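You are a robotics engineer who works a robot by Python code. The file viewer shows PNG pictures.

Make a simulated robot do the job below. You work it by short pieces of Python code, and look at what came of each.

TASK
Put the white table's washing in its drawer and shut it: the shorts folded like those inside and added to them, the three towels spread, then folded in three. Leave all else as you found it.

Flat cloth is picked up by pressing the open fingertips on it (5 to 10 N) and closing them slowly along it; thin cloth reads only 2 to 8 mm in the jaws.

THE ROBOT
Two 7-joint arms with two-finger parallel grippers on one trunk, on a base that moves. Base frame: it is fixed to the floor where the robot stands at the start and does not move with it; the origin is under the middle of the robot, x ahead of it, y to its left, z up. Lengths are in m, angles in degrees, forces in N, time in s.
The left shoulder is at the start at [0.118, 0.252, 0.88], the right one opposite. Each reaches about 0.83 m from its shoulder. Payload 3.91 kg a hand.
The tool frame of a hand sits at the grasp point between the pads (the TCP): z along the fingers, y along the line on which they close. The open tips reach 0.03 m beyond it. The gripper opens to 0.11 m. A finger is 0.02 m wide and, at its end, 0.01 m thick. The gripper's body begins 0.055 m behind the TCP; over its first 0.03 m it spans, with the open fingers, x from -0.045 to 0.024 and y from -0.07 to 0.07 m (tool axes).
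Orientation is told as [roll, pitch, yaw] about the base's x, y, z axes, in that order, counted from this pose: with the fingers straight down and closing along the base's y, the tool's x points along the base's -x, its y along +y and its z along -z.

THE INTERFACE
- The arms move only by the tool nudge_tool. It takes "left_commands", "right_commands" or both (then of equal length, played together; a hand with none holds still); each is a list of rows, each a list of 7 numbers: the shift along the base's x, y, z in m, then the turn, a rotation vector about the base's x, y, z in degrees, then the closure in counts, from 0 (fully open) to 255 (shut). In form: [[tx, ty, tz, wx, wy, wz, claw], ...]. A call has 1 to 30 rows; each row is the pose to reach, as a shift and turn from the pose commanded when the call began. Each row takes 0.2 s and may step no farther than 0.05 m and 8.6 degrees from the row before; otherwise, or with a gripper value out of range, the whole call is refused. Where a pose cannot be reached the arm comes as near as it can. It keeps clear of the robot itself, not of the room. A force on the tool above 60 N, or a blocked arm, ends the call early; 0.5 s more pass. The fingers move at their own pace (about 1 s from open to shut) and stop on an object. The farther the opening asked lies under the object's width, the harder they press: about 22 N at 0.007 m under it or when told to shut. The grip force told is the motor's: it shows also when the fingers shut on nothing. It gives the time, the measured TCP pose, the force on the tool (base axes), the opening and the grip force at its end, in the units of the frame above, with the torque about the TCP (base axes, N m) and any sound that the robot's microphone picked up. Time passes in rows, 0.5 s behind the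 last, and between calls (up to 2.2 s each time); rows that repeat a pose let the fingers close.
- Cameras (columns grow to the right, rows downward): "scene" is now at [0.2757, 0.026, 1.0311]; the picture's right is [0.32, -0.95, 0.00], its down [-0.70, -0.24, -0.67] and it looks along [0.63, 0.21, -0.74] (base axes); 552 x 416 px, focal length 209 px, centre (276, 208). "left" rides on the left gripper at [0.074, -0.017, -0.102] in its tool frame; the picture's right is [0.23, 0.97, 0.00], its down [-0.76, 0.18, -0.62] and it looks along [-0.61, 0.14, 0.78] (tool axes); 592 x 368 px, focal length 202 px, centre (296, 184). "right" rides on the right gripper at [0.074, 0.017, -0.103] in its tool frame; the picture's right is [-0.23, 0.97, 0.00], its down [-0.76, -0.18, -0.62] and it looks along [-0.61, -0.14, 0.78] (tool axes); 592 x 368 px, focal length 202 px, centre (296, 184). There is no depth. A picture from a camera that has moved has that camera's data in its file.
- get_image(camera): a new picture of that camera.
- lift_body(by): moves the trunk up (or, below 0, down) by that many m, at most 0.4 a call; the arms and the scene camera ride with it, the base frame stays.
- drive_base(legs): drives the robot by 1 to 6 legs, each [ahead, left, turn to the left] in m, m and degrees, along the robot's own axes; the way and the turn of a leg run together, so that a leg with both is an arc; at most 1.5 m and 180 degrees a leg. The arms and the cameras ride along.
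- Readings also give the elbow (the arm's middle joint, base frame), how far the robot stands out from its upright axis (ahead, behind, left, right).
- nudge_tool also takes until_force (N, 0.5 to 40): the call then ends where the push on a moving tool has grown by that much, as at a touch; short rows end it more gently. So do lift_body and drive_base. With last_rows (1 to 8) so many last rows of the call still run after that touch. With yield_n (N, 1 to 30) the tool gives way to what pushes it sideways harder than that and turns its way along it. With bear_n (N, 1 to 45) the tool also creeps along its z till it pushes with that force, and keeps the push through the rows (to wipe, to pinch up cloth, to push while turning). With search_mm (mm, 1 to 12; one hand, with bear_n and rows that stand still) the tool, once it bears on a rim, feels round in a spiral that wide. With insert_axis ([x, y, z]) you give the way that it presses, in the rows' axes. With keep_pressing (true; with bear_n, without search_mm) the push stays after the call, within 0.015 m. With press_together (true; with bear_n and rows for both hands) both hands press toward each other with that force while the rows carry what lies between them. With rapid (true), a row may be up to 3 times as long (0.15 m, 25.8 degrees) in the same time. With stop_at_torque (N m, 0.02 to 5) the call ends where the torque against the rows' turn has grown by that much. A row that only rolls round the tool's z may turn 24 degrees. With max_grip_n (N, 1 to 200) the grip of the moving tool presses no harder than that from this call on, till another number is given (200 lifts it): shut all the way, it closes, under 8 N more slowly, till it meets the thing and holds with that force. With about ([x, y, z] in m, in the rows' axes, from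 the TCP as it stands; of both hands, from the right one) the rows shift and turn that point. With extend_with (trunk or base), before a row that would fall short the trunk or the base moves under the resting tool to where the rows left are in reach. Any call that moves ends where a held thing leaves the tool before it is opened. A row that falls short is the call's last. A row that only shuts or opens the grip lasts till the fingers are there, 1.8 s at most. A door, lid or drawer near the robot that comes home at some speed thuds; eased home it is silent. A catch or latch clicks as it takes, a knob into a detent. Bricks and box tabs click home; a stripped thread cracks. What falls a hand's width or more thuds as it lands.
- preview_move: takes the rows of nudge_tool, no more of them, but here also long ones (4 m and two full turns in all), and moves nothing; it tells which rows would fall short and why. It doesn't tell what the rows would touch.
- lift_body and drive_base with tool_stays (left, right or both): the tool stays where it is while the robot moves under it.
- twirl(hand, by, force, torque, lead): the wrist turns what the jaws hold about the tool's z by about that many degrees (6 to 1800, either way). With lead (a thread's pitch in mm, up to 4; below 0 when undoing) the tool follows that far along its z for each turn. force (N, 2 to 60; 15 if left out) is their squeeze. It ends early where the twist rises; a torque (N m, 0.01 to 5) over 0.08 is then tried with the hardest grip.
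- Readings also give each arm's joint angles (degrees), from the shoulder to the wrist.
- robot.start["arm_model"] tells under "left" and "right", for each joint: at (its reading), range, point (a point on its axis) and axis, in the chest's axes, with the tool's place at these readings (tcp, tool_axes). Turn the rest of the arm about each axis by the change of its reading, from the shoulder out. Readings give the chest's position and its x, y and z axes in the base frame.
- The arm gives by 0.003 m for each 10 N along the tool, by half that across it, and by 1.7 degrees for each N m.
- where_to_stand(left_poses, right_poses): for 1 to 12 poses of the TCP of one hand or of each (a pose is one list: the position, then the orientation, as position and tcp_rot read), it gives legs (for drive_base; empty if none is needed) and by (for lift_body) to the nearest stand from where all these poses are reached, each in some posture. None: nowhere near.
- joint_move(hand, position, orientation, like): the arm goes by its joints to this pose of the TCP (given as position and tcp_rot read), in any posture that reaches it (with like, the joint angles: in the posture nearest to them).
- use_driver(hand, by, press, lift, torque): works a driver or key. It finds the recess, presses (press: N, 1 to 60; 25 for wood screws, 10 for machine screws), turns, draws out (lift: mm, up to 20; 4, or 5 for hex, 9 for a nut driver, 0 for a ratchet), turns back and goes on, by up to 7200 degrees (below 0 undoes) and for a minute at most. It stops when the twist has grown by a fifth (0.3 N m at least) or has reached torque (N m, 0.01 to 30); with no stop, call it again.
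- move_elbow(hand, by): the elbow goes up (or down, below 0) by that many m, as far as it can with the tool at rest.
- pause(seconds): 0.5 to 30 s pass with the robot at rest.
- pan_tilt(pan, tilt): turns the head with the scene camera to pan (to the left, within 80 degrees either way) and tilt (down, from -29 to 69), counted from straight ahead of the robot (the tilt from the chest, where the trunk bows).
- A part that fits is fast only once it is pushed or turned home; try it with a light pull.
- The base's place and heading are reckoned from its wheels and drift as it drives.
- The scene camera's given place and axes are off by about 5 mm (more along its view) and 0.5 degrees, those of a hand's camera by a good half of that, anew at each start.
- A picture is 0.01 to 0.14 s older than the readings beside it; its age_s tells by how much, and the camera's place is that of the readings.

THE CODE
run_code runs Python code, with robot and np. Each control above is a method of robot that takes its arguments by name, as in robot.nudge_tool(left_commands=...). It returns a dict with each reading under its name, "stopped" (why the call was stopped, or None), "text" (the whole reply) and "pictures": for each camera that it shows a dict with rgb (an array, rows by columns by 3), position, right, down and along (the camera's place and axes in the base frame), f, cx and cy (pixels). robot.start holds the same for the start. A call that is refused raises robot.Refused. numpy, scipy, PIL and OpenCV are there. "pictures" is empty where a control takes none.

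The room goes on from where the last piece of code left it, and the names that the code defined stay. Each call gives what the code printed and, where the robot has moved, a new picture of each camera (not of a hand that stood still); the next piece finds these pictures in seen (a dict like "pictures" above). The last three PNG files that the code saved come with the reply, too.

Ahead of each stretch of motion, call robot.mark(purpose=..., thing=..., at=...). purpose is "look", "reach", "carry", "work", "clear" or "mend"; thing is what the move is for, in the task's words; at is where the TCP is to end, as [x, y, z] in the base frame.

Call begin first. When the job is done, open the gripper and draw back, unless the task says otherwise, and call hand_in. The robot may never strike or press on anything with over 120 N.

Request:
begin()

```text
The code runs in /workdir/runs/start0.
time_s: 0.0
left_position: [0.4662, 0.072, 0.8729]
left_tcp_rot: [0.4, 0.0, -0.1]
left_contact_force: [0.0, 0.0, 0.0]
left_moment: [0.0, 0.0, 0.0]
left_gripper_width: 0.11
left_finger_force: 0.0
left_joint angles: [153.4, 25.2, -82.3, 106.1, 113.3, -100.5, 84.2]
left_elbow: [0.409, 0.367, 0.9972]
right_position: [0.469, -0.368, 0.8314]
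right_tcp_rot: [0.4, 0.4, 0.0]
right_contact_force: [0.0, 0.0, 0.0]
right_moment: [0.0, 0.0, 0.0]
right_gripper_width: 0.11
right_finger_force: 0.0
right_joint angles: [22.5, 122.0, 28.1, 114.4, 120.0, -82.4, 35.6]
right_elbow: [0.206, -0.527, 1.0478]
trunk travel left (down, up): [-0.145, 0.37]
robot x, y, heading: [0.0003, -0.0005, 0.3]
stands out: [0.52, 0.32, 0.43, 0.61]
chest position: [0.1032, -0.0001, 0.8935]
chest axes: [[0.7398, 0.0, -0.6729], [0.0, 1.0, 0.0], [0.6729, 0.0, 0.7398]]
head pan, tilt: [18.8, 48.1]
at 0 s; pictures: scene, right, left
```

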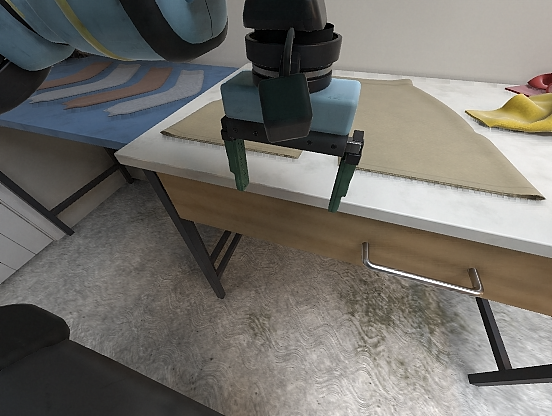

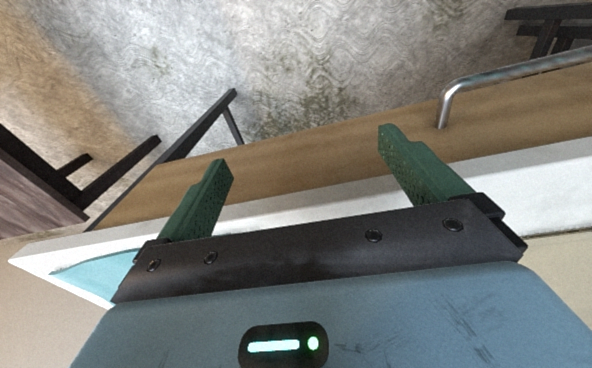

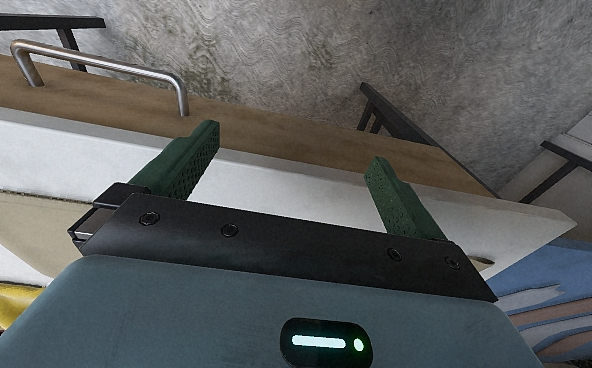

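```python
import json
for k,v in robot.start.items():
    if k not in ('pictures','text'):
        print(k, v)
for k,p in robot.start['pictures'].items():
    print(k, {a:b for a,b in p.items() if a!='rgb'})
print([m for m in dir(robot) if not m.startswith('_')])
```

```text
stopped None
time_s 0.0
left_position [0.4662, 0.072, 0.8729]
left_tcp_rot [0.4, 0.0, -0.1]
left_contact_force [0.0, 0.0, 0.0]
left_moment [0.0, 0.0, 0.0]
left_gripper_width 0.11
left_finger_force 0.0
left_joint angles [153.4, 25.2, -82.3, 106.1, 113.3, -100.5, 84.2]
left_elbow [0.409, 0.367, 0.9972]
right_position [0.469, -0.368, 0.8314]
right_tcp_rot [0.4, 0.4, 0.0]
right_contact_force [0.0, 0.0, 0.0]
right_moment [0.0, 0.0, 0.0]
right_gripper_width 0.11
right_finger_force 0.0
right_joint angles [22.5, 122.0, 28.1, 114.4, 120.0, -82.4, 35.6]
right_elbow [0.206, -0.527, 1.0478]
trunk travel left (down, up) [-0.145, 0.37]
robot x, y, heading [0.0003, -0.0005, 0.3]
stands out [0.52, 0.32, 0.43, 0.61]
chest position [0.1032, -0.0001, 0.8935]
chest axes [[0.7398, 0.0, -0.6729], [0.0, 1.0, 0.0], [0.6729, 0.0, 0.7398]]
head pan, tilt [18.8, 48.1]
arm_model {'left': {'at': [153.44, 25.22, -82.28, 106.13, 113.31, -100.49, 84.2], 'range': [[-66.0, 170.0], [-23.0, 147.0], [-147.0, 147.0], [2.0, 144.0], [-164.0, 164.0], [-115.0, 115.0], [-172.0, 172.0]], 'point': [[0.02, 0.182, 0.0], [0.02, 0.252, 0.0], [0.0604, 0.2945, 0.0808], [0.1567, 0.3669, 0.2824], [0.1643, 0.2755, 0.3286], [0.1546, 0.0708, 0.3695], [0.1917, 0.0712, 0.3289]], 'axis': [[0.0, -1.0, 0.0], [-0.8945, 0.0, 0.4471], [-0.4045, -0.4262, -0.8092], [0.912, -0.1215, -0.3919], [0.0464, 0.9796, -0.1957], [-0.7353, -0.0991, -0.6705], [-0.6733, -0.0062, 0.7393]], 'slides': [False, False, False, False, False, False, False], 'tcp': [0.2826, 0.072, 0.2291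], 'tool_axes': [[-0.7393, 0.002, -0.6734], [-0.0027, 1.0, 0.0059], [0.6733, 0.0062, -0.7393]]}, 'right': {'at': [22.55, 121.98, 28.12, 114.4, 119.98, -82.38, 35.59], 'range': [[-66.0, 170.0], [-23.0, 147.0], [-147.0, 147.0], [2.0, 144.0], [-164.0, 164.0], [-115.0, 115.0], [-172.0, 172.0]], 'point': [[0.02, -0.182, 0.0], [0.02, -0.252, 0.0], [-0.0003, -0.3367, 0.0488], [-0.0278, -0.5268, 0.184], [0.0423, -0.4901, 0.2496], [0.1857, -0.3694, 0.342], [0.2224, -0.369, 0.301]], 'axis': [[0.0, -1.0, 0.0], [-0.9235, 0.0, -0.3835], [-0.2031, -0.8482, 0.4892], [-0.7222, 0.4671, 0.5102], [0.6861, 0.5777, 0.4422], [0.4373, -0.8132, 0.384], [0.6673, 0.0071, -0.7448]], 'slides': [False, False, False, False, False, False, False], 'tcp': [0.3124, -0.368, 0.2005], 'tool_axes': [[-0.7448, 0.0001, -0.6673], [-0.0047, 1.0, 0.0054], [0.6673, 0.0071, -0.7448]]}}
scene {'position': array([0.2757, 0.026 , 1.0311]), 'right': array([ 0.3215, -0.9469,  0.    ]), 'down': array([-0.7044, -0.2392, -0.6682]), 'along': array([ 0.6328,  0.2149, -0.7439]), 'f': 208.6, 'cx': 276.0, 'cy': 208.0, 'age_s': 0.02}
right {'position': array([ 0.3966, -0.3522,  0.9343]), 'right': array([0.2272, 0.9738, 0.0055]), 'down': array([ 0.7664, -0.1823,  0.6159]), 'along': array([ 0.6008, -0.1357, -0.7878]), 'f': 202.0, 'cx': 296.0, 'cy': 184.0, 'age_s': 0.039}
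left {'position': array([0.3917, 0.0541, 0.9746]), 'right': array([-0.2256,  0.9742,  0.0065]), 'down': array([0.7617, 0.1722, 0.6246]), 'along': array([ 0.6074,  0.1459, -0.7809]), 'f': 202.0, 'cx': 296.0, 'cy': 184.0, 'age_s': 0.015}
['Refused', 'start']
at 0 s; pictures: none, as the robot has not moved
```

```python
import numpy as np, cv2
from PIL import Image
def save(p, name, scale=2, crop=None):
    im = p['rgb'] if isinstance(p, dict) else p
    if crop is not None:
        x0,y0,x1,y1 = crop
        im = im[y0:y1, x0:x1]
    im = cv2.resize(np.ascontiguousarray(im), None, fx=scale, fy=scale, interpolation=cv2.INTER_CUBIC)
    Image.fromarray(im).save(name)
def ray(p,u,v):
    d = np.array(p['along'])+ (u-p['cx'])/p['f']*np.array(p['right']) + (v-p['cy'])/p['f']*np.array(p['down'])
    return d
def bp(p,u,v,z):
    d=ray(p,u,v); o=np.array(p['position'])
    return o+d*(z-o[2])/d[2]
def bpx(p,u,v,x):
    d=ray(p,u,v); o=np.array(p['position'])
    return o+d*(x-o[0])/d[0]
def proj(p,X):
    d=np.array(X,float)-np.array(p['position'])
    a=d@np.array(p['along'])
    return np.array([p['cx']+p['f']*(d@np.array(p['right']))/a, p['cy']+p['f']*(d@np.array(p['down']))/a])
def tri(obs):
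    A=np.zeros((3,3));b=np.zeros(3)
    for p,u,v in obs:
        d=ray(p,u,v);d/=np.linalg.norm(d)
        M=np.eye(3)-np.outer(d,d);A+=M;b+=M@np.array(p['position'])
    X=np.linalg.solve(A,b)
    return X,[np.round(proj(p,X)-[u,v],1) for p,u,v in obs]
P0=robot.start['pictures']
robot.mark(purpose="look", thing="white table's washing", at=[0.466,0.072,0.873])
r=robot.pan_tilt(pan=-25, tilt=35)
print(r['text'])
s1=robot.get_image(camera='scene')
print(s1.keys())
s1=s1['pictures']['scene']
save(s1,'a.png',2)
save(P0['scene'],'b.png',2)
```

```text
time_s: 1.5
left_position: [0.4662, 0.072, 0.8729]
left_tcp_rot: [0.4, 0.0, -0.1]
left_contact_force: [0.0, 0.0, 0.1]
left_moment: [0.0, 0.0, 0.0]
left_gripper_width: 0.11
left_finger_force: 0.0
left_joint angles: [153.4, 25.2, -82.3, 106.1, 113.3, -100.5, 84.2]
left_elbow: [0.409, 0.367, 0.9972]
right_position: [0.469, -0.368, 0.8314]
right_tcp_rot: [0.4, 0.4, 0.0]
right_contact_force: [0.0, 0.0, -0.2]
right_moment: [0.01, 0.0, 0.0]
right_gripper_width: 0.11
right_finger_force: 0.0
right_joint angles: [22.5, 122.0, 28.1, 114.4, 120.0, -82.4, 35.6]
right_elbow: [0.206, -0.527, 1.0478]
trunk travel left (down, up): [-0.145, 0.37]
robot x, y, heading: [0.0003, -0.0005, 0.3]
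stands out: [0.52, 0.32, 0.43, 0.61]
chest position: [0.1032, -0.0001, 0.8935]
chest axes: [[0.7398, 0.0, -0.6729], [0.0, 1.0, 0.0], [0.6729, 0.0, 0.7398]]
head pan, tilt: [-24.9, 35.0]
dict_keys(['stopped', 'text', 'taken', 'pictures'])
at 2 s; pictures: scene, a.png, b.png
```

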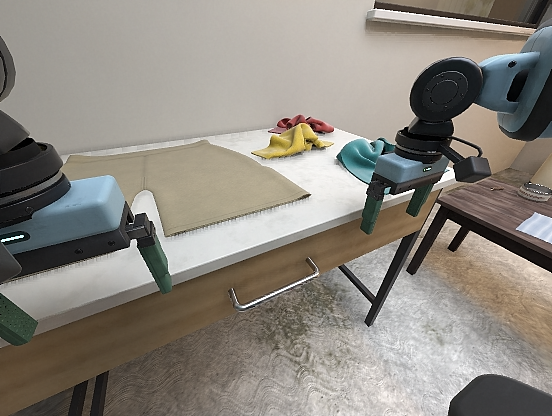

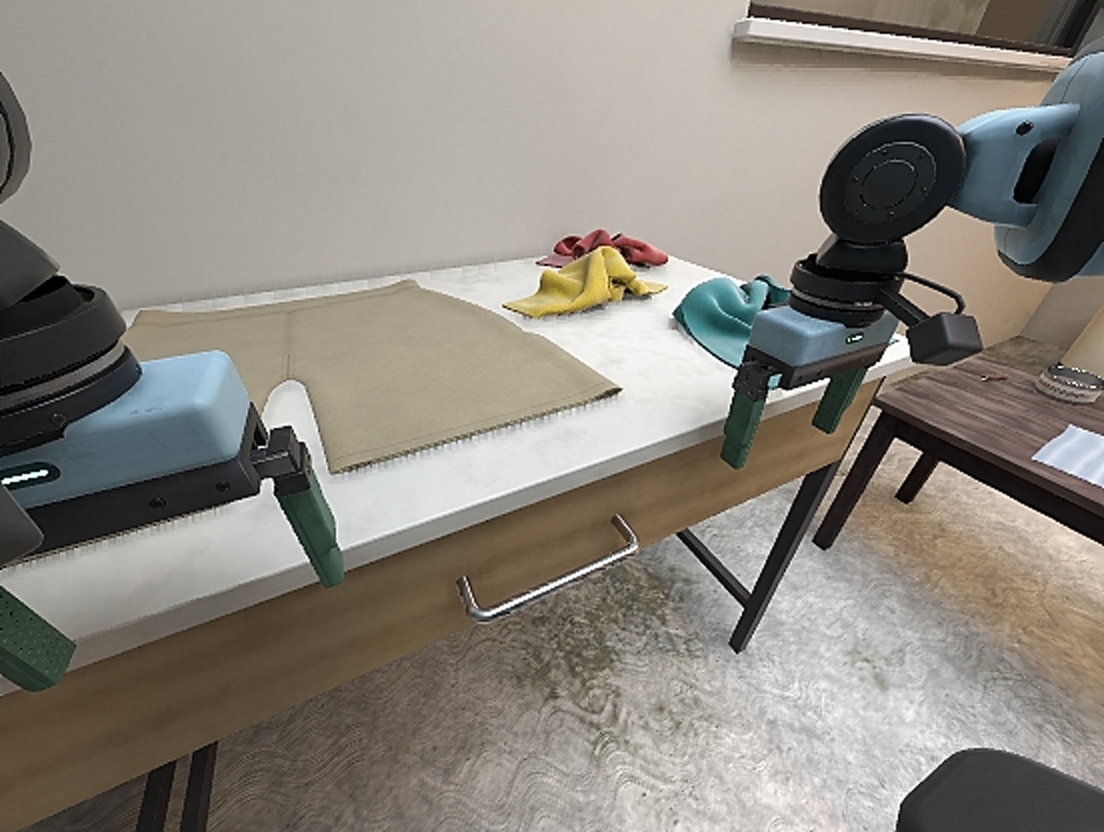

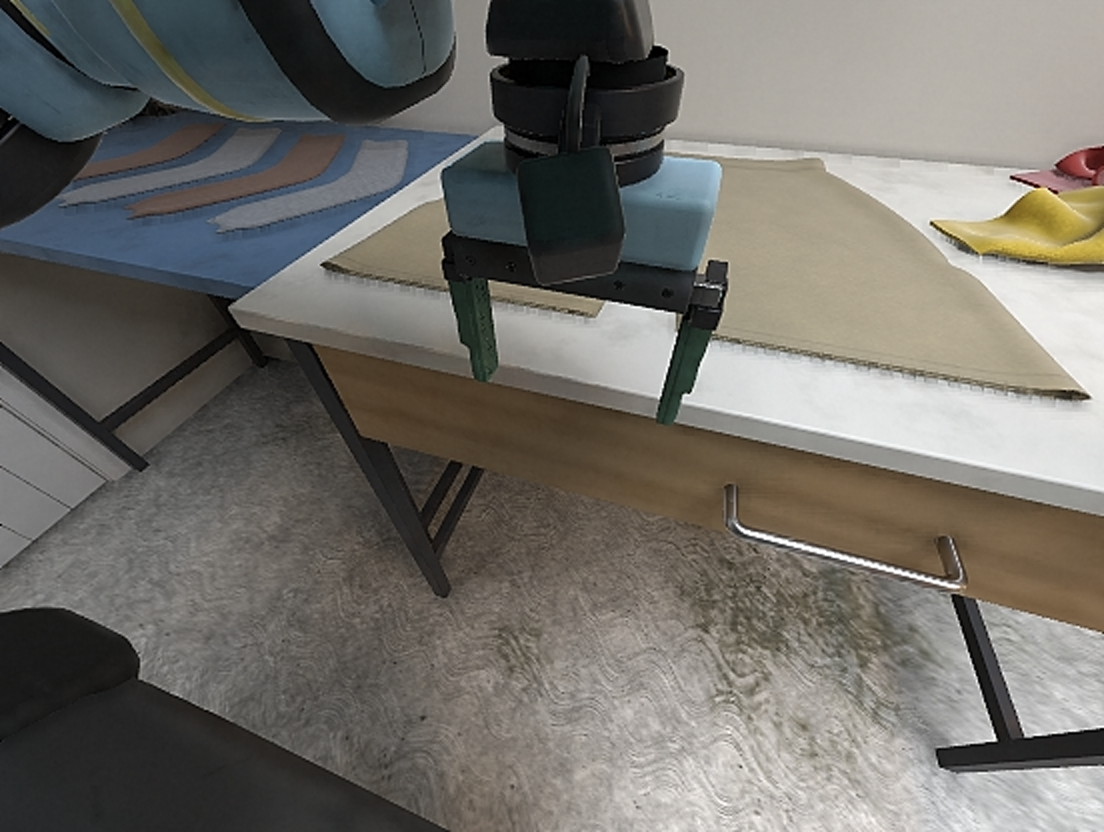

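```python
S=P0['scene'];L=P0['left'];R=P0['right']
print(s1['position'],s1['along'])
print('left post',tri([(S,365.3,243),(L,185,114),(s1,231,290)]))
print('right post',tri([(S,472,269.5),(L,38,85),(R,441,127),(s1,308,259)]))
print('corner FL',tri([(S,114.5,153.5),(L,577,222)]))
print('corner FR',tri([(s1,455,170),(R,9,260)]))
save(L,'a.png',2);save(R,'b.png',2)
```

```text
[ 0.2814 -0.0384  1.0509] [ 0.7427 -0.3455 -0.5736]
left post (array([ 0.50857238, -0.05737382,  0.7259409 ]), [array([0.7, 0. ]), array([0.2, 0.6]), array([-0.3,  0.7])])
right post (array([ 0.51386983, -0.21788753,  0.7238678 ]), [array([ 0.3, -0.3]), array([0. , 2.2]), array([-0.2, -2.5]), array([-0. ,  0.2])])
corner FL (array([0.49081413, 0.40679111, 0.82039515]), [array([-0.7, -2.2]), array([-2.3, -3.3])])
corner FR (array([ 0.30937537, -0.10730624,  1.02355899]), [array([-3.6,  7.5]), array([ 3.1, -2.8])])
at 2 s; pictures: a.png, b.png
```

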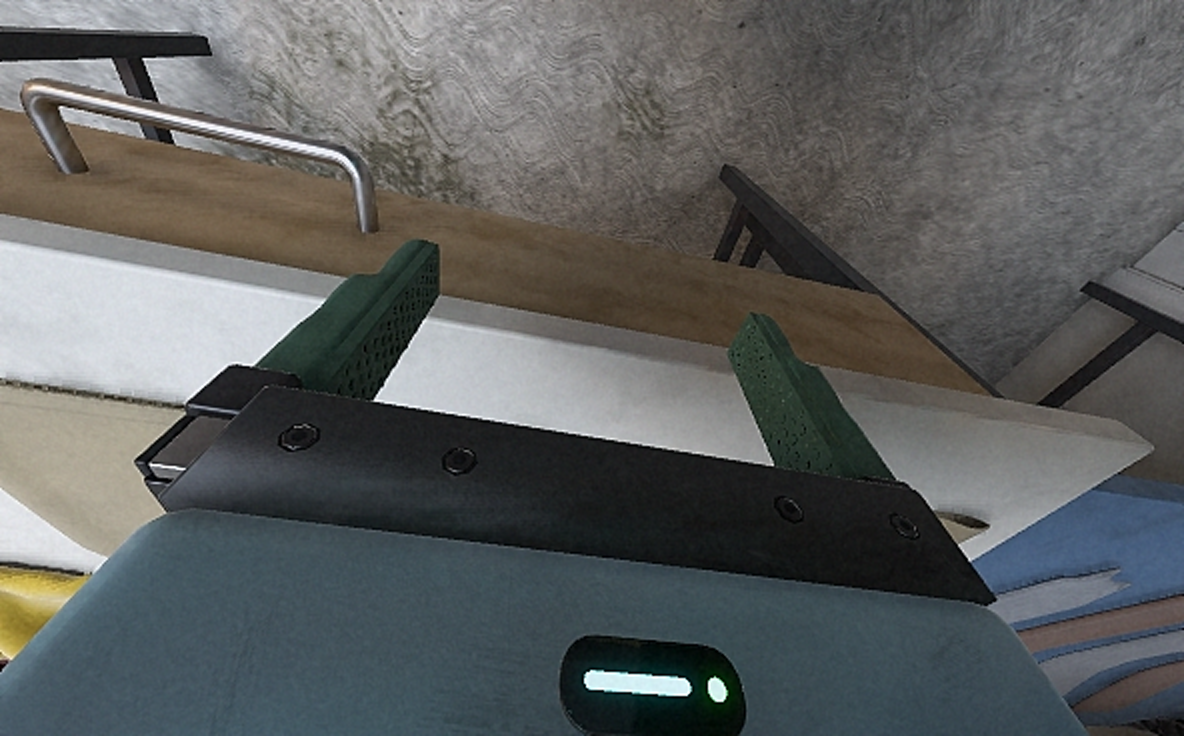

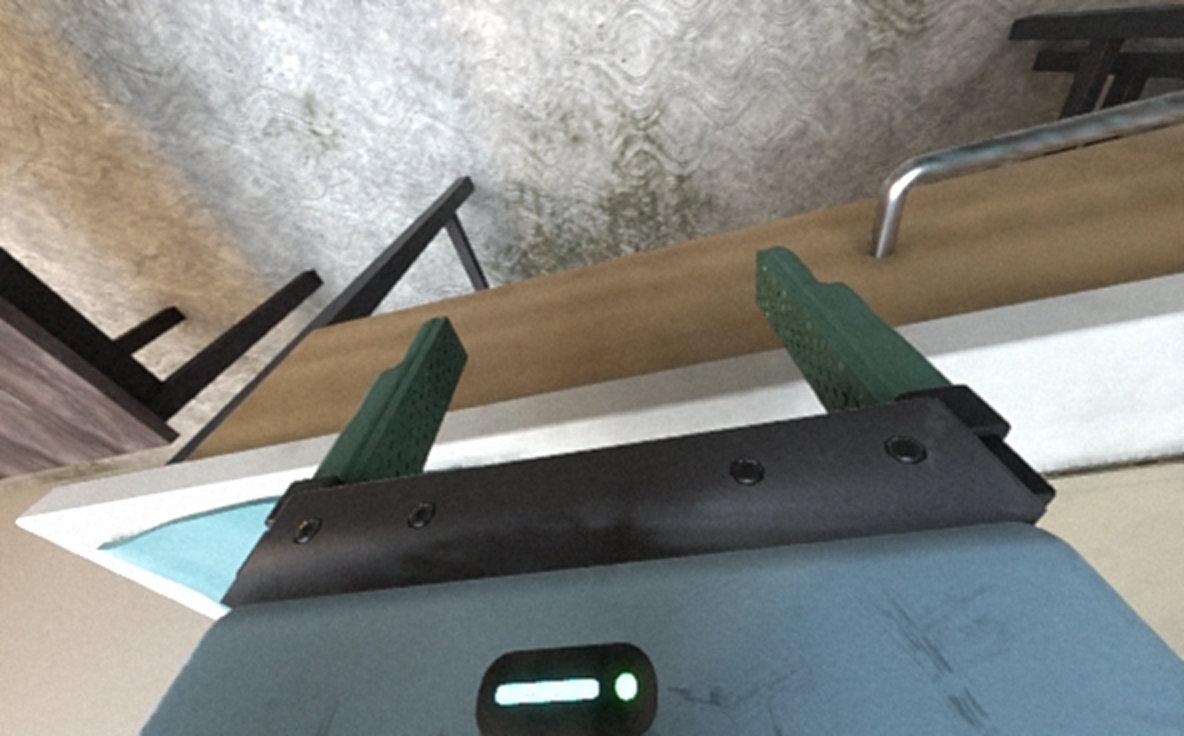

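```python
for z in (0.81,0.82,0.83,0.84):
    print(z)
    print(' S edge',[np.round(bp(S,u,v,z),3)[:2] for u,v in [(114.5,153.5),(200,172),(551,244)]])
    print(' s1 edge',[np.round(bp(s1,u,v,z),3)[:2] for u,v in [(50,320),(200,266),(350,216),(455,170)]])
    print(' L edge',[np.round(bp(L,u,v,z),3)[:2] for u,v in [(0,120),(160,148),(577,224)]])
    print(' R edge',[np.round(bp(R,u,v,z),3)[:2] for u,v in [(9,261),(300,212),(591,153)]])
z=0.825
print('far', [np.round(bp(s1,u,v,z),3)[:2] for u,v in [(65,154),(270,129),(335,129)]], np.round(bp(S,247,63,z),3))
print('shorts', [np.round(bp(s1,u,v,z),3)[:2] for u,v in [(311,195),(166,237),(144,190),(207,140),(68,156)]], [np.round(bp(S,u,v,z),3)[:2] for u,v in [(160,132),(300,157),(545,199),(410,79)]])
print('towels',[np.round(bp(s1,u,v,z),3)[:2] for u,v in [(251,153),(333,144),(268,131),(334,130),(336,158),(370,182)]])
print('handle bar', tri([(S,367,262),(L,177,78),(s1,238,307)]), tri([(S,480,292),(L,17,45),(R,450,88),(s1,317,273)]))
```

```text
0.81
 S edge [array([0.496, 0.418]), array([0.5  , 0.237]), array([ 0.516, -0.251])]
 s1 edge [array([0.5  , 0.144]), array([ 0.507, -0.023]), array([ 0.51, -0.3 ]), array([ 0.551, -0.701])]
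 L edge [array([ 0.508, -0.168]), array([ 0.506, -0.045]), array([0.505, 0.444])]
 R edge [array([ 0.523, -0.704]), array([ 0.523, -0.377]), array([ 0.512, -0.165])]
0.82
 S edge [array([0.486, 0.401]), array([0.49 , 0.228]), array([ 0.505, -0.238])]
 s1 edge [array([0.491, 0.136]), array([ 0.498, -0.023]), array([ 0.5  , -0.289]), array([ 0.54 , -0.674])]
 L edge [array([ 0.501, -0.155]), array([ 0.499, -0.039]), array([0.498, 0.42 ])]
 R edge [array([ 0.513, -0.676]), array([ 0.512, -0.375]), array([ 0.503, -0.18 ])]
0.83
 S edge [array([0.476, 0.383]), array([0.48 , 0.218]), array([ 0.495, -0.226])]
 s1 edge [array([0.482, 0.129]), array([ 0.489, -0.024]), array([ 0.491, -0.279]), array([ 0.529, -0.646])]
 L edge [array([ 0.494, -0.141]), array([ 0.492, -0.033]), array([0.491, 0.397])]
 R edge [array([ 0.503, -0.648]), array([ 0.502, -0.373]), array([ 0.494, -0.195])]
0.84
 S edge [array([0.466, 0.365]), array([0.469, 0.209]), array([ 0.484, -0.213])]
 s1 edge [array([0.473, 0.121]), array([ 0.479, -0.025]), array([ 0.481, -0.268]), array([ 0.518, -0.619])]
 L edge [array([ 0.487, -0.128]), array([ 0.485, -0.027]), array([0.484, 0.373])]
 R edge [array([ 0.492, -0.619]), array([ 0.492, -0.371]), array([ 0.485, -0.21 ])]
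far [array([1.096, 0.28 ]), array([ 1.098, -0.391]), array([ 0.985, -0.633])] [1.071 0.404 0.825]
shorts [array([ 0.586, -0.26 ]), array([0.575, 0.016]), array([0.755, 0.055]), array([ 1.056, -0.13 ]), array([1.072, 0.266])] [array([0.568, 0.367]), array([0.575, 0.084]), array([ 0.586, -0.261]), array([ 1.07 , -0.127])]
towels [array([ 0.869, -0.228]), array([ 0.833, -0.506]), array([ 1.073, -0.372]), array([ 0.974, -0.62 ]), array([ 0.728, -0.436]), array([ 0.577, -0.414])]
handle bar (array([ 0.4666831 , -0.05850248,  0.73541504]), [array([ 0.4, -0.2]), array([-0.9,  1.5]), array([-0.4,  1.7])]) (array([ 0.47551173, -0.21647964,  0.72489166]), [array([-1.1,  0.1]), array([1. , 3.3]), array([ 1.1, -1.1]), array([1.3, 0.3])])
at 2 s; pictures: none, as the robot has not moved
```

```python
for z in (0.15,0.2,0.25,0.3,0.35):
    print(z, np.round(bp(S,69,325,z),3), np.round(bp(S,69,340,z),3),np.round(bp(S,220,412,z),3), np.round(bp(s1,452,400,z),3), np.round(bp(s1,485,374,z),3))
def wts(l=None,r=None):
    kw={}
    if l is not None: kw['left_poses']=l
    if r is not None: kw['right_poses']=r
    try:
        o=robot.where_to_stand(**kw)
        print(o['text'] if isinstance(o,dict) else o)
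        return o
    except robot.Refused as e:
        print('refused',e)
o=wts(l=[[1.03,0.24,0.86,0,0,0],[0.6,0.33,0.86,0,0,0]])
print(o.keys())
o=wts(l=[[1.03,0.24,0.86,0,-30,0],[0.6,0.33,0.86,0,0,0]])
o=wts(r=[[1.03,-0.12,0.86,0,0,0],[0.6,-0.25,0.86,0,0,0]])
```

```text
0.15 [0.212 0.83  0.15 ] [0.176 0.784 0.15 ] [0.186 0.174 0.15 ] [ 0.219 -0.641  0.15 ] [ 0.213 -0.819  0.15 ]
0.2 [0.215 0.784 0.2  ] [0.182 0.741 0.2  ] [0.191 0.166 0.2  ] [ 0.223 -0.607  0.2  ] [ 0.216 -0.775  0.2  ]
0.25 [0.219 0.738 0.25 ] [0.187 0.698 0.25 ] [0.196 0.157 0.25 ] [ 0.226 -0.574  0.25 ] [ 0.22  -0.732  0.25 ]
0.3 [0.223 0.693 0.3  ] [0.193 0.655 0.3  ] [0.201 0.149 0.3  ] [ 0.229 -0.541  0.3  ] [ 0.224 -0.689  0.3  ]
0.35 [0.226 0.647 0.35 ] [0.199 0.612 0.35 ] [0.206 0.141 0.35 ] [ 0.233 -0.507  0.35 ] [ 0.228 -0.646  0.35 ]
legs: [[0.375, -0.15, 0.0], [0.0, 0.0, -30.0]]
by: 0.2
dict_keys(['stopped', 'text', 'legs', 'by', 'pictures'])
legs: [[0.225, 0.0, 0.0], [0.0, 0.0, -30.0]]
by: 0.0
legs: [[0.3, 0.075, 0.0], [0.0, 0.0, 60.0]]
by: 0.2
at 2 s; pictures: scene
```

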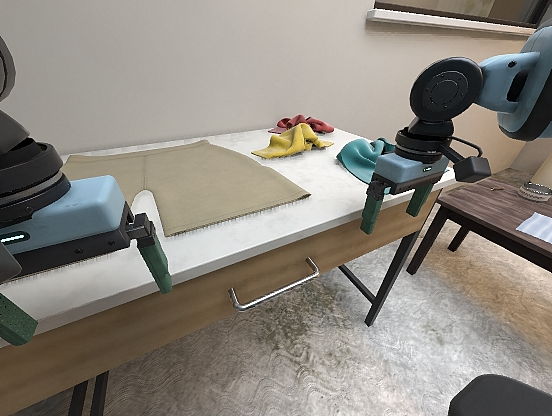

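```python
robot.mark(purpose="look", thing="white table and its drawer", at=[0.469,-0.368,1.03])
r=robot.lift_body(by=0.2)
print(r['text'])
r=robot.pan_tilt(pan=-8, tilt=55)
def snap(c='scene'):
    return robot.get_image(camera=c)['pictures'][c]
s2=snap()
print({a:b for a,b in s2.items() if a!='rgb'})
save(s2,'a.png',2)
```

```text
time_s: 4.5
left_position: [0.4662, 0.072, 1.0718]
left_tcp_rot: [0.3, 0.1, 0.1]
left_contact_force: [-0.3, -0.1, -0.1]
left_moment: [0.01, -0.04, 0.0]
left_gripper_width: 0.11
left_finger_force: 0.0
left_joint angles: [127.4, 19.9, -66.1, 97.2, 100.0, -115.2, 80.9]
left_elbow: [0.3931, 0.339, 1.1278]
right_position: [0.469, -0.3681, 1.0311]
right_tcp_rot: [0.4, 0.3, -0.1]
right_contact_force: [0.1, 0.1, 0.3]
right_moment: [-0.01, 0.03, 0.0]
right_gripper_width: 0.11
right_finger_force: 0.0
right_joint angles: [4.7, 128.6, 29.2, 105.3, 123.0, -78.9, 30.6]
right_elbow: [0.195, -0.5031, 1.265]
trunk travel left (down, up): [-0.345, 0.17]
robot x, y, heading: [0.0004, -0.0005, 0.3]
stands out: [0.52, 0.31, 0.41, 0.58]
chest position: [0.0569, 0.0001, 1.0907]
chest axes: [[0.8561, 0.0, -0.5169], [0.0, 1.0, 0.0], [0.5169, 0.0, 0.8561]]
head pan, tilt: [-25.0, 35.0]
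{'position': array([ 0.2069, -0.0104,  1.2357]), 'right': array([-0.1398, -0.9902,  0.    ]), 'down': array([-0.8116,  0.1146, -0.5729]), 'along': array([ 0.5673, -0.0801, -0.8196]), 'f': 208.6, 'cx': 276.0, 'cy': 208.0, 'age_s': 0.026}
at 6 s; pictures: scene, right, left, a.png
```

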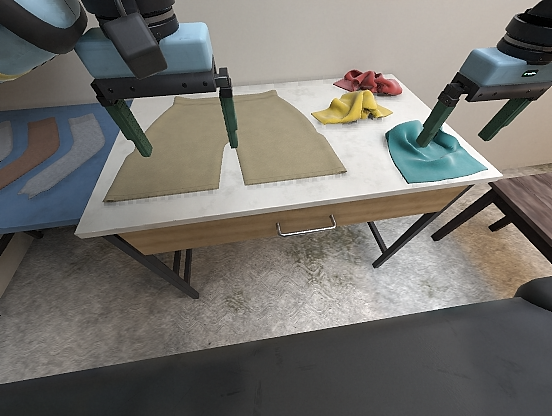

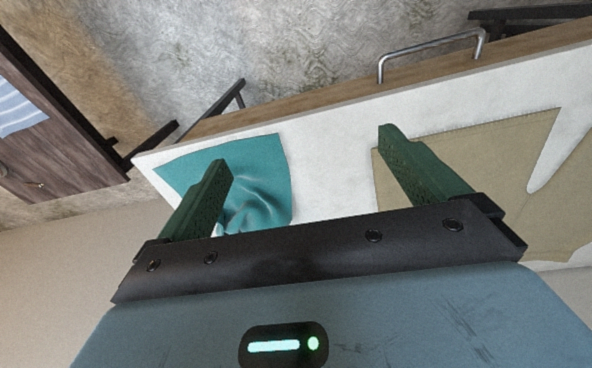

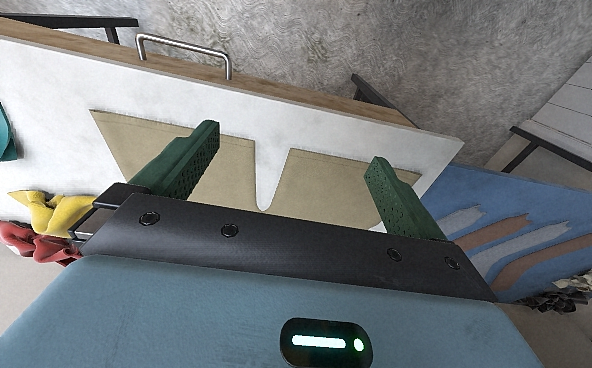

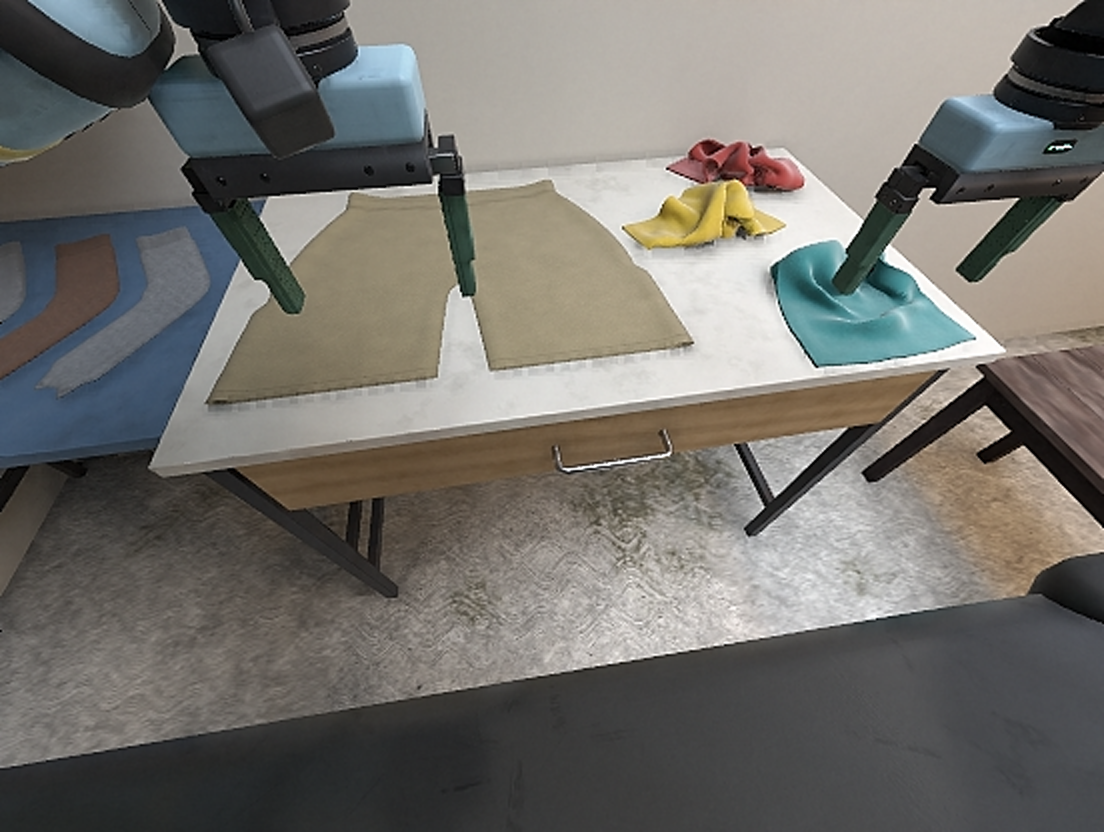

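```python
L2=seen['left'];R2=seen['right']
def T(n,obs):
    X,e=tri(obs);print(n,np.round(X,4),[list(a) for a in e]);return X
T('FL',[(S,114.5,153.5),(L,577,224),(s2,74.5,233.5),(L2,464,140)])
T('FR',[(R,9,261),(s2,503,175.5),(R2,131,159)])
T('hemR out',[(S,545,199),(s1,311,195),(s2,346.5,171.5),(L2,89,109.5),(R2,371,148)])
T('hemR in',[(s1,166,237),(s2,245,185),(L2,254.5,140),(R2,561,107)])
T('hemL in',[(S,300,157),(s2,219,188.5),(L2,291,148)])
T('hemL out',[(S,160,132),(s2,103,202),(L2,421,174)])
T('waist R',[(S,410,79),(s1,207,140),(s2,276,90)])
T('waist L',[(s1,68,156),(s2,175,96.5)])
T('post L',[(S,365.3,243),(L,185,114),(s1,231,290),(s2,277.5,223),(L2,229,79),(R2,478,60)])
T('post R',[(S,472,269.5),(L,38,85),(R,441,127),(s1,308,259),(s2,331.5,215.5),(L2,142,59),(R2,380.5,83)])
T('leg foot',[(S,222,298),(s2,197,298)])
save(s2,'a.png',5,(250,190,370,250)); save(L2,'b.png',5,(120,20,260,100)); save(R2,'c.png',5,(360,15,500,95))
```

```text
FL [0.4899 0.4066 0.8214] [[np.float64(-1.4), np.float64(-2.4)], [np.float64(-0.7), np.float64(-5.1)], [np.float64(-0.7), np.float64(-0.7)], [np.float64(-1.8), np.float64(0.3)]]
FR [ 0.5143 -0.6812  0.8188] [[np.float64(-1.0), np.float64(0.4)], [np.float64(0.4), np.float64(0.5)], [np.float64(1.0), np.float64(0.7)]]
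hemR out [ 0.5868 -0.2615  0.8235] [[np.float64(-0.8), np.float64(0.6)], [np.float64(0.3), np.float64(0.3)], [np.float64(0.6), np.float64(-0.2)], [np.float64(0.3), np.float64(1.0)], [np.float64(0.8), np.float64(-0.4)]]
hemR in [0.5811 0.0189 0.8205] [[np.float64(-1.0), np.float64(0.1)], [np.float64(0.2), np.float64(-0.7)], [np.float64(-0.2), np.float64(0.6)], [np.float64(-0.9), np.float64(-1.9)]]
hemL in [0.5805 0.0881 0.8191] [[np.float64(-1.5), np.float64(0.6)], [np.float64(-0.3), np.float64(-0.9)], [np.float64(-1.2), np.float64(-0.7)]]
hemL out [0.5785 0.3785 0.8171] [[np.float64(0.4), np.float64(0.4)], [np.float64(-1.4), np.float64(-0.9)], [np.float64(-0.7), np.float64(-1.0)]]
waist R [ 1.0586 -0.1286  0.8257] [[np.float64(1.0), np.float64(1.0)], [np.float64(-0.6), np.float64(-0.3)], [np.float64(-0.5), np.float64(-0.3)]]
waist L [1.0444 0.2551 0.8331] [[np.float64(0.2), np.float64(-0.1)], [np.float64(-0.1), np.float64(0.1)]]
post L [ 0.509  -0.0562  0.7269] [[np.float64(0.2), np.float64(-0.7)], [np.float64(0.9), np.float64(1.4)], [np.float64(-1.1), np.float64(0.5)], [np.float64(-0.4), np.float64(-0.5)], [np.float64(-1.3), np.float64(0.5)], [np.float64(-1.0), np.float64(-3.4)]]
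post R [ 0.513  -0.2172  0.7242] [[np.float64(0.0), np.float64(-0.1)], [np.float64(0.0), np.float64(1.6)], [np.float64(0.8), np.float64(-3.2)], [np.float64(-0.1), np.float64(0.4)], [np.float64(-0.1), np.float64(-0.4)], [np.float64(-0.4), np.float64(1.2)], [np.float64(-0.5), np.float64(-0.7)]]
leg foot [ 0.5711  0.4544 -0.2064] [[np.float64(-0.0), np.float64(-0.2)], [np.float64(0.1), np.float64(0.1)]]
at 6 s; pictures: a.png, b.png, c.png
```

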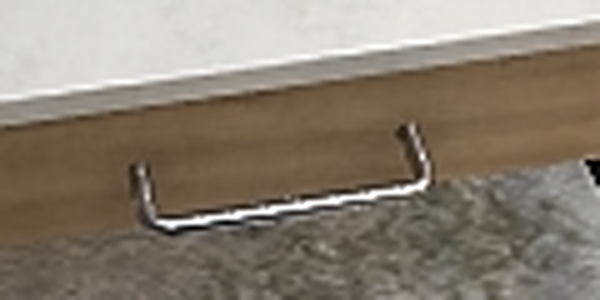

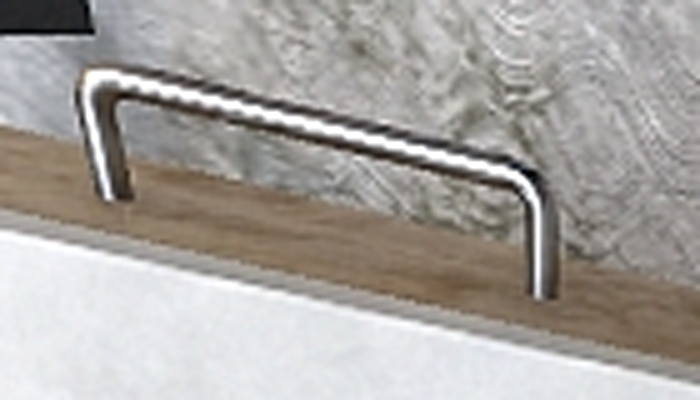

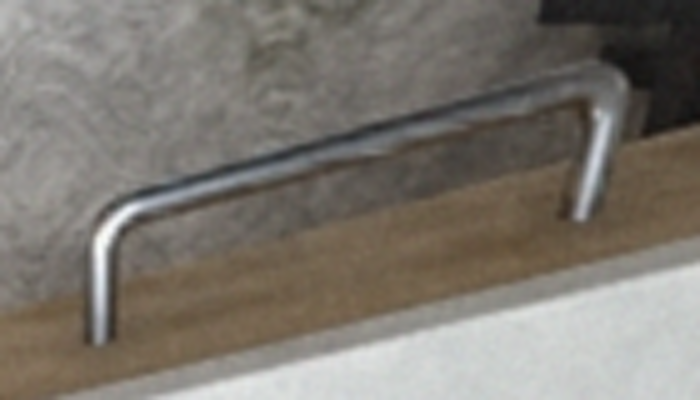

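```python
from scipy.spatial.transform import Rotation as Rot, Slerp
# bar line from planes
def plane(p,a,b):
    n=np.cross(ray(p,*a),ray(p,*b));n/=np.linalg.norm(n);return n,n@np.array(p['position'])
pl=[plane(s2,(250+180/5,190+221/5),(250+400/5,190+187/5)),
    plane(L2,(120+150/5,20+92/5),(120+480/5,20+170/5)),
    plane(R2,(360+170/5,15+198/5),(360+550/5,15+90/5)),
    plane(L,(40,49),(160,75)),plane(R,(470,81),(580,55)),plane(S,(380,268),(465,290))]
for y in (-0.08,-0.137,-0.2):
    A=np.array([[n[0],n[2]] for n,d in pl]);b=np.array([d-n[1]*y for n,d in pl])
    x=np.linalg.lstsq(A,b,rcond=None)[0];print(y,x,np.round(A@x-b,4))
robot.mark(purpose="look", thing="floor behind the robot", at=[0.469,-0.368,1.03])
robot.pan_tilt(pan=80, tilt=42)
save(snap(),'a.png',2)
```

```text
-0.08 [0.47132025 0.72238928] [-0.0002  0.0006 -0.0002  0.0013 -0.0027 -0.0008]
-0.137 [0.47213009 0.72357422] [ 0.0001  0.0003 -0.0004  0.0015 -0.0019 -0.0006]
-0.2 [0.47302519 0.72488389] [ 0.0004  0.     -0.0006  0.0016 -0.001  -0.0003]
at 8 s; pictures: scene, a.png
```

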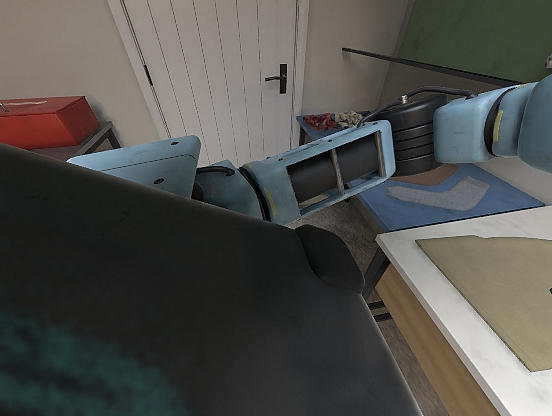

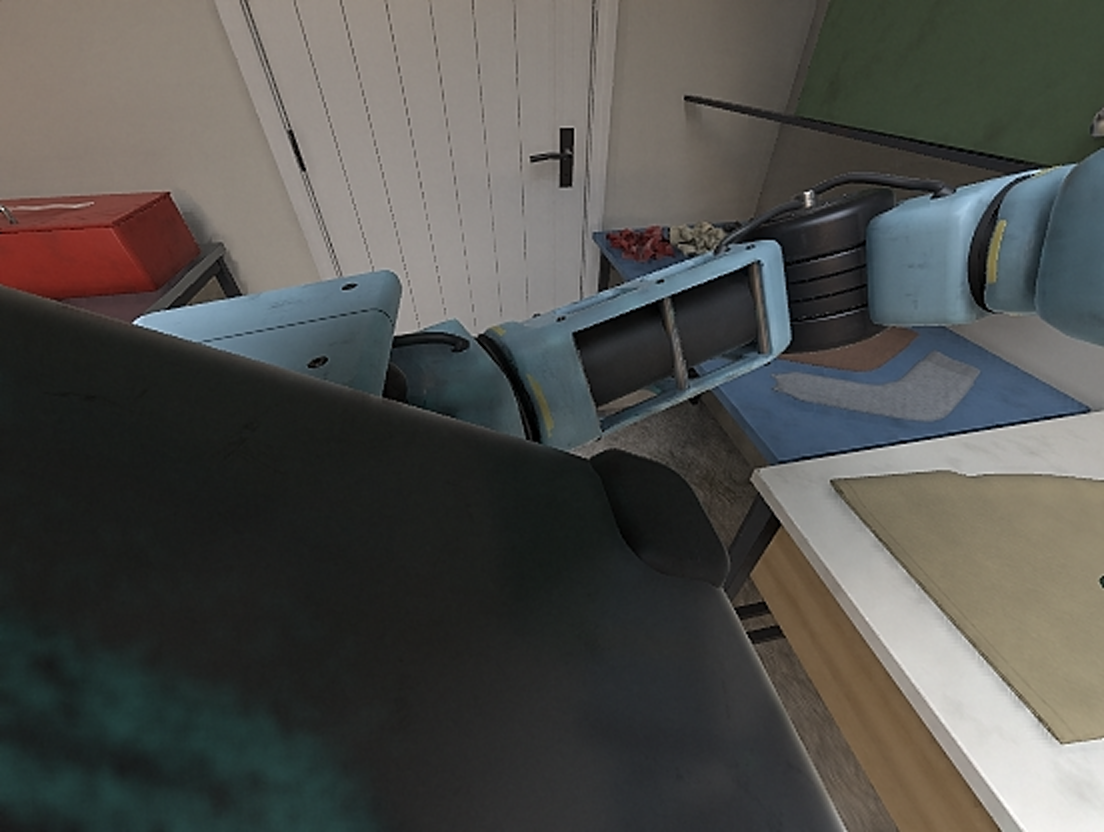

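```python
R0=np.diag([-1.,1.,-1.])
def Rrpy(rpy): return Rot.from_euler('xyz',rpy,degrees=True).as_matrix()@R0
def rpyR(R): return Rot.from_matrix(R@R0).as_euler('xyz',degrees=True)
def Rx(a): return Rot.from_euler('x',a,degrees=True).as_matrix()
def Ry(a): return Rot.from_euler('y',a,degrees=True).as_matrix()
def Rz(a): return Rot.from_euler('z',a,degrees=True).as_matrix()
ST={}
CL={'left':0,'right':0}
def upd(r,show=True):
    for k,v in r.items():
        if k not in('pictures','text'): ST[k]=v
    if show: brief(r)
    return r
def brief(r=None):
    r=r or ST
    if r.get('stopped'): print('STOPPED:',r['stopped'])
    for h in('left','right'):
        if h+'_position' in r:
            print(' ',h[0],r[h+'_position'],r[h+'_tcp_rot'],'F',r.get(h+'_contact_force'),'w',r.get(h+'_gripper_width'),'g',r.get(h+'_finger_force'),'q',r.get(h+'_joint angles'),'el',r.get(h+'_elbow'))
    t=r.get('text','')
    known=('left_','right_','trunk','stands','chest','head','time_s')
    for line in t.split('\n'):
        if line and not line.startswith(known): print('  >',line)
def pose(h): return np.array(ST[h+'_position'],float),Rrpy(ST[h+'_tcp_rot'])
def claw(w): return int(round(np.clip(255*(1-w/0.11),0,255)))
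def ang(A,B): return np.degrees(Rot.from_matrix(B@A.T).magnitude())
def mkrows(paths,step=0.04,rstep=7.5,nmin=None):
    """paths: {hand:[(p,R or None,claw or None),...]} same number of waypoints. returns rows by hand"""
    hs=list(paths)
    cur={h:(*pose(h),CL[h]) for h in hs}
    st={h:cur[h] for h in hs}
    rows={h:[] for h in hs}
    n=len(paths[hs[0]])
    for i in range(n):
        nx={};k=1
        for h in hs:
            w=paths[h][i]
            p=cur[h][0] if w[0] is None else np.array(w[0],float)
            R=cur[h][1] if len(w)<2 or w[1] is None else w[1]
            c=cur[h][2] if len(w)<3 or w[2] is None else w[2]
            s=step if len(w)<4 or w[3] is None else w[3]
            nx[h]=(p,R,c)
            k=max(k,int(np.ceil(np.linalg.norm(p-cur[h][0])/s-1e-6)),int(np.ceil(ang(cur[h][1],R)/rstep-1e-6)))
        if nmin: k=max(k,nmin)
        for h in hs:
            rv=Rot.from_matrix(nx[h][1]@cur[h][1].T).as_rotvec()
            for j in range(1,k+1):
                t=j/k
                p=cur[h][0]*(1-t)+nx[h][0]*t
                R=Rot.from_rotvec(rv*t).as_matrix()@cur[h][1]
                c=cur[h][2]*(1-t)+nx[h][2]*t
                rows[h].append([*map(float,p-st[h][0]),*map(float,np.degrees(Rot.from_matrix(R@st[h][1].T).as_rotvec())),int(round(c))])
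        cur=nx
    return rows
def prev(paths,**k):
    rows=mkrows(paths,**k)
    print('rows',len(list(rows.values())[0]))
    try:
        o=robot.preview_move(**{h+'_commands':v for h,v in rows.items()})
        print(o['text']);return o
    except robot.Refused as e: print('refused',e)
def go(paths,step=0.04,rstep=7.5,nmin=None,show=True,**kw):
    rows=mkrows(paths,step,rstep,nmin)
    n=len(list(rows.values())[0])
    assert n<=30,('too many rows',n)
    r=robot.nudge_tool(**{h+'_commands':v for h,v in rows.items()},**kw)
    for h in rows: CL[h]=rows[h][-1][6]
    return upd(r,show)
r=upd(robot.pan_tilt(pan=-10, tilt=55))
TY=1.3
for yaw in (90,-90):
    Rh=Rz(TY)@Ry(-65)@Rz(yaw)@R0
    hb=np.array([0.472,-0.137,0.7235])
    print(yaw,rpyR(Rh))
    Rm=Rot.from_rotvec(Rot.from_matrix(Rh@pose('right')[1].T).as_rotvec()*0.55).as_matrix()@pose('right')[1]
    prev({'right':[([0.40,-0.27,0.90],Rm,60),(hb-0.07*Rh[:,2],Rh,claw(0.05)),(hb-0.008*Rh[:,2],Rh,None)]})
```

```text
l [0.4661, 0.072, 1.0724] [0.3, 0.0, 0.1] F [-0.3, 0.0, -0.2] w 0.11 g 0.1 q [127.5, 19.9, -66.1, 97.2, 100.0, -115.2, 80.9] el [0.3931, 0.339, 1.1278]
  r [0.4688, -0.368, 1.0313] [0.4, 0.3, -0.1] F [0.0, -0.2, 0.0] w 0.11 g 0.1 q [4.7, 128.6, 29.2, 105.4, 122.9, -78.9, 30.7] el [0.195, -0.5031, 1.265]
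  > robot x, y, heading: [0.0003, -0.0005, 0.3]
90 [-6.50000000e+01 -1.27222187e-14  9.13000000e+01]
rows 17
right hand would fall short: row 7, 8, 9, 10, 11, 12, 13, 14, 15, 16, 17 (row 7: joint 4 at its end (1 is at the shoulder); short by 0.016 m and 5.0 degrees; another posture of the arm reaches the last pose; with extend_with the robot looks for a place from which the rows are in reach)
-90 [ 6.50000000e+01 -1.27222187e-14 -8.87000000e+01]
rows 17
right hand would fall short: row 7, 8, 9, 10, 11, 12, 13, 14, 15, 16, 17 (row 7: joint 4 at its end (1 is at the shoulder); short by 0.003 m and 1.0 degrees; another posture of the arm reaches the last pose; with extend_with the robot looks for a place from which the rows are in reach)
at 10 s; pictures: scene
```

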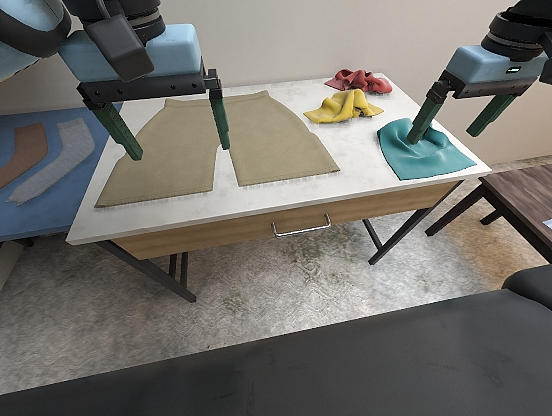

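```python
def grip_pts(w=0.11,hand='right'):
    P=[]
    for x in(-0.01,0.01):
        for s in(-1,1):
            for z in(0.03,0,-0.03,-0.055):
                P.append([x,s*w/2,z]);P.append([x,s*(w/2+(0.01 if z>0.0 else 0.016)),z])
    for x in(-0.045,0.024):
        for y in(-0.07,0,0.07):
            for z in(-0.055,-0.085,-0.11): P.append([x,y,z])
    cy=0.017 if hand=='right' else -0.017
    for dx in(-0.02,0.025):
        for dy in(-0.025,0.025):
            for dz in(-0.03,0.012): P.append([0.074+dx,cy+dy,-0.102+dz])
    for a in range(0,360,45):
        for z in (-0.15,-0.19,-0.23): P.append([0.05*np.cos(np.radians(a)),0.05*np.sin(np.radians(a)),z])
    return np.array(P)
def boxd(P,lo,hi):
    d=np.maximum(np.maximum(lo-P,P-hi),0);return np.linalg.norm(d,axis=1).min()
def rowposes(h,rows):
    p0,Rr=pose(h)
    return [(p0+np.array(r[:3]),Rot.from_rotvec(np.radians(r[3:6])).as_matrix()@Rr,r[6]) for r in rows]
def interpR(A,B,t): return Rot.from_rotvec(Rot.from_matrix(B@A.T).as_rotvec()*t).as_matrix()@A
for yaw in (90,-90):
    Rh=Rz(TY)@Ry(-65)@Rz(yaw)@R0
    path={'right':[([0.445,-0.33,0.87],interpR(pose('right')[1],Rh,0.3),60),([0.42,-0.24,0.78],interpR(pose('right')[1],Rh,0.65),100),(hb-0.06*Rh[:,2],Rh,claw(0.05)),(hb-0.008*Rh[:,2],Rh,None)]}
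    prev(path)
    rows=mkrows(path)['right']
    print([round(boxd(p+grip_pts(0.11*(1-c/255))@Rr.T,np.array([0.5,-0.68,0.795]),np.array([1.1,0.41,0.82])),3) for p,Rr,c in rowposes('right',rows)])
    print([round(boxd(p+grip_pts(0.11*(1-c/255))@Rr.T,np.array([0.511,-0.6,0.65]),np.array([1.1,0.35,0.80])),3) for p,Rr,c in rowposes('right',rows)])
```

```text
rows 19
right hand would fall short: row 15, 16, 17, 18, 19 (row 15: joint 1, 2 at its end (1 is at the shoulder); short by 0.015 m and 5.0 degrees; another posture of the arm reaches the last pose; with extend_with the robot looks for a place from which the rows are in reach)
[np.float64(0.15), np.float64(0.118), np.float64(0.089), np.float64(0.065), np.float64(0.042), np.float64(0.034), np.float64(0.026), np.float64(0.022), np.float64(0.024), np.float64(0.027), np.float64(0.031), np.float64(0.032), np.float64(0.034), np.float64(0.037), np.float64(0.04), np.float64(0.044), np.float64(0.048), np.float64(0.042), np.float64(0.036)]
[np.float64(0.171), np.float64(0.14), np.float64(0.112), np.float64(0.087), np.float64(0.065), np.float64(0.056), np.float64(0.048), np.float64(0.042), np.float64(0.038), np.float64(0.038), np.float64(0.042), np.float64(0.042), np.float64(0.043), np.float64(0.045), np.float64(0.047), np.float64(0.049), np.float64(0.051), np.float64(0.028), np.float64(0.004)]
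rows 17
right hand would fall short: row 12, 13, 14, 15, 16, 17 (row 12: joint 1, 7 at its end (1 is at the shoulder); short by 0.023 m and 8.0 degrees; another posture of the arm reaches the last pose; with extend_with the robot looks for a place from which the rows are in reach)
[np.float64(0.149), np.float64(0.117), np.float64(0.088), np.float64(0.065), np.float64(0.043), np.float64(0.033), np.float64(0.025), np.float64(0.024), np.float64(0.027), np.float64(0.032), np.float64(0.033), np.float64(0.035), np.float64(0.038), np.float64(0.043), np.float64(0.048), np.float64(0.042), np.float64(0.036)]
[np.float64(0.171), np.float64(0.139), np.float64(0.111), np.float64(0.087), np.float64(0.066), np.float64(0.055), np.float64(0.046), np.float64(0.04), np.float64(0.038), np.float64(0.042), np.float64(0.043), np.float64(0.044), np.float64(0.046), np.float64(0.048), np.float64(0.051), np.float64(0.028), np.float64(0.004)]
at 10 s; pictures: scene
```

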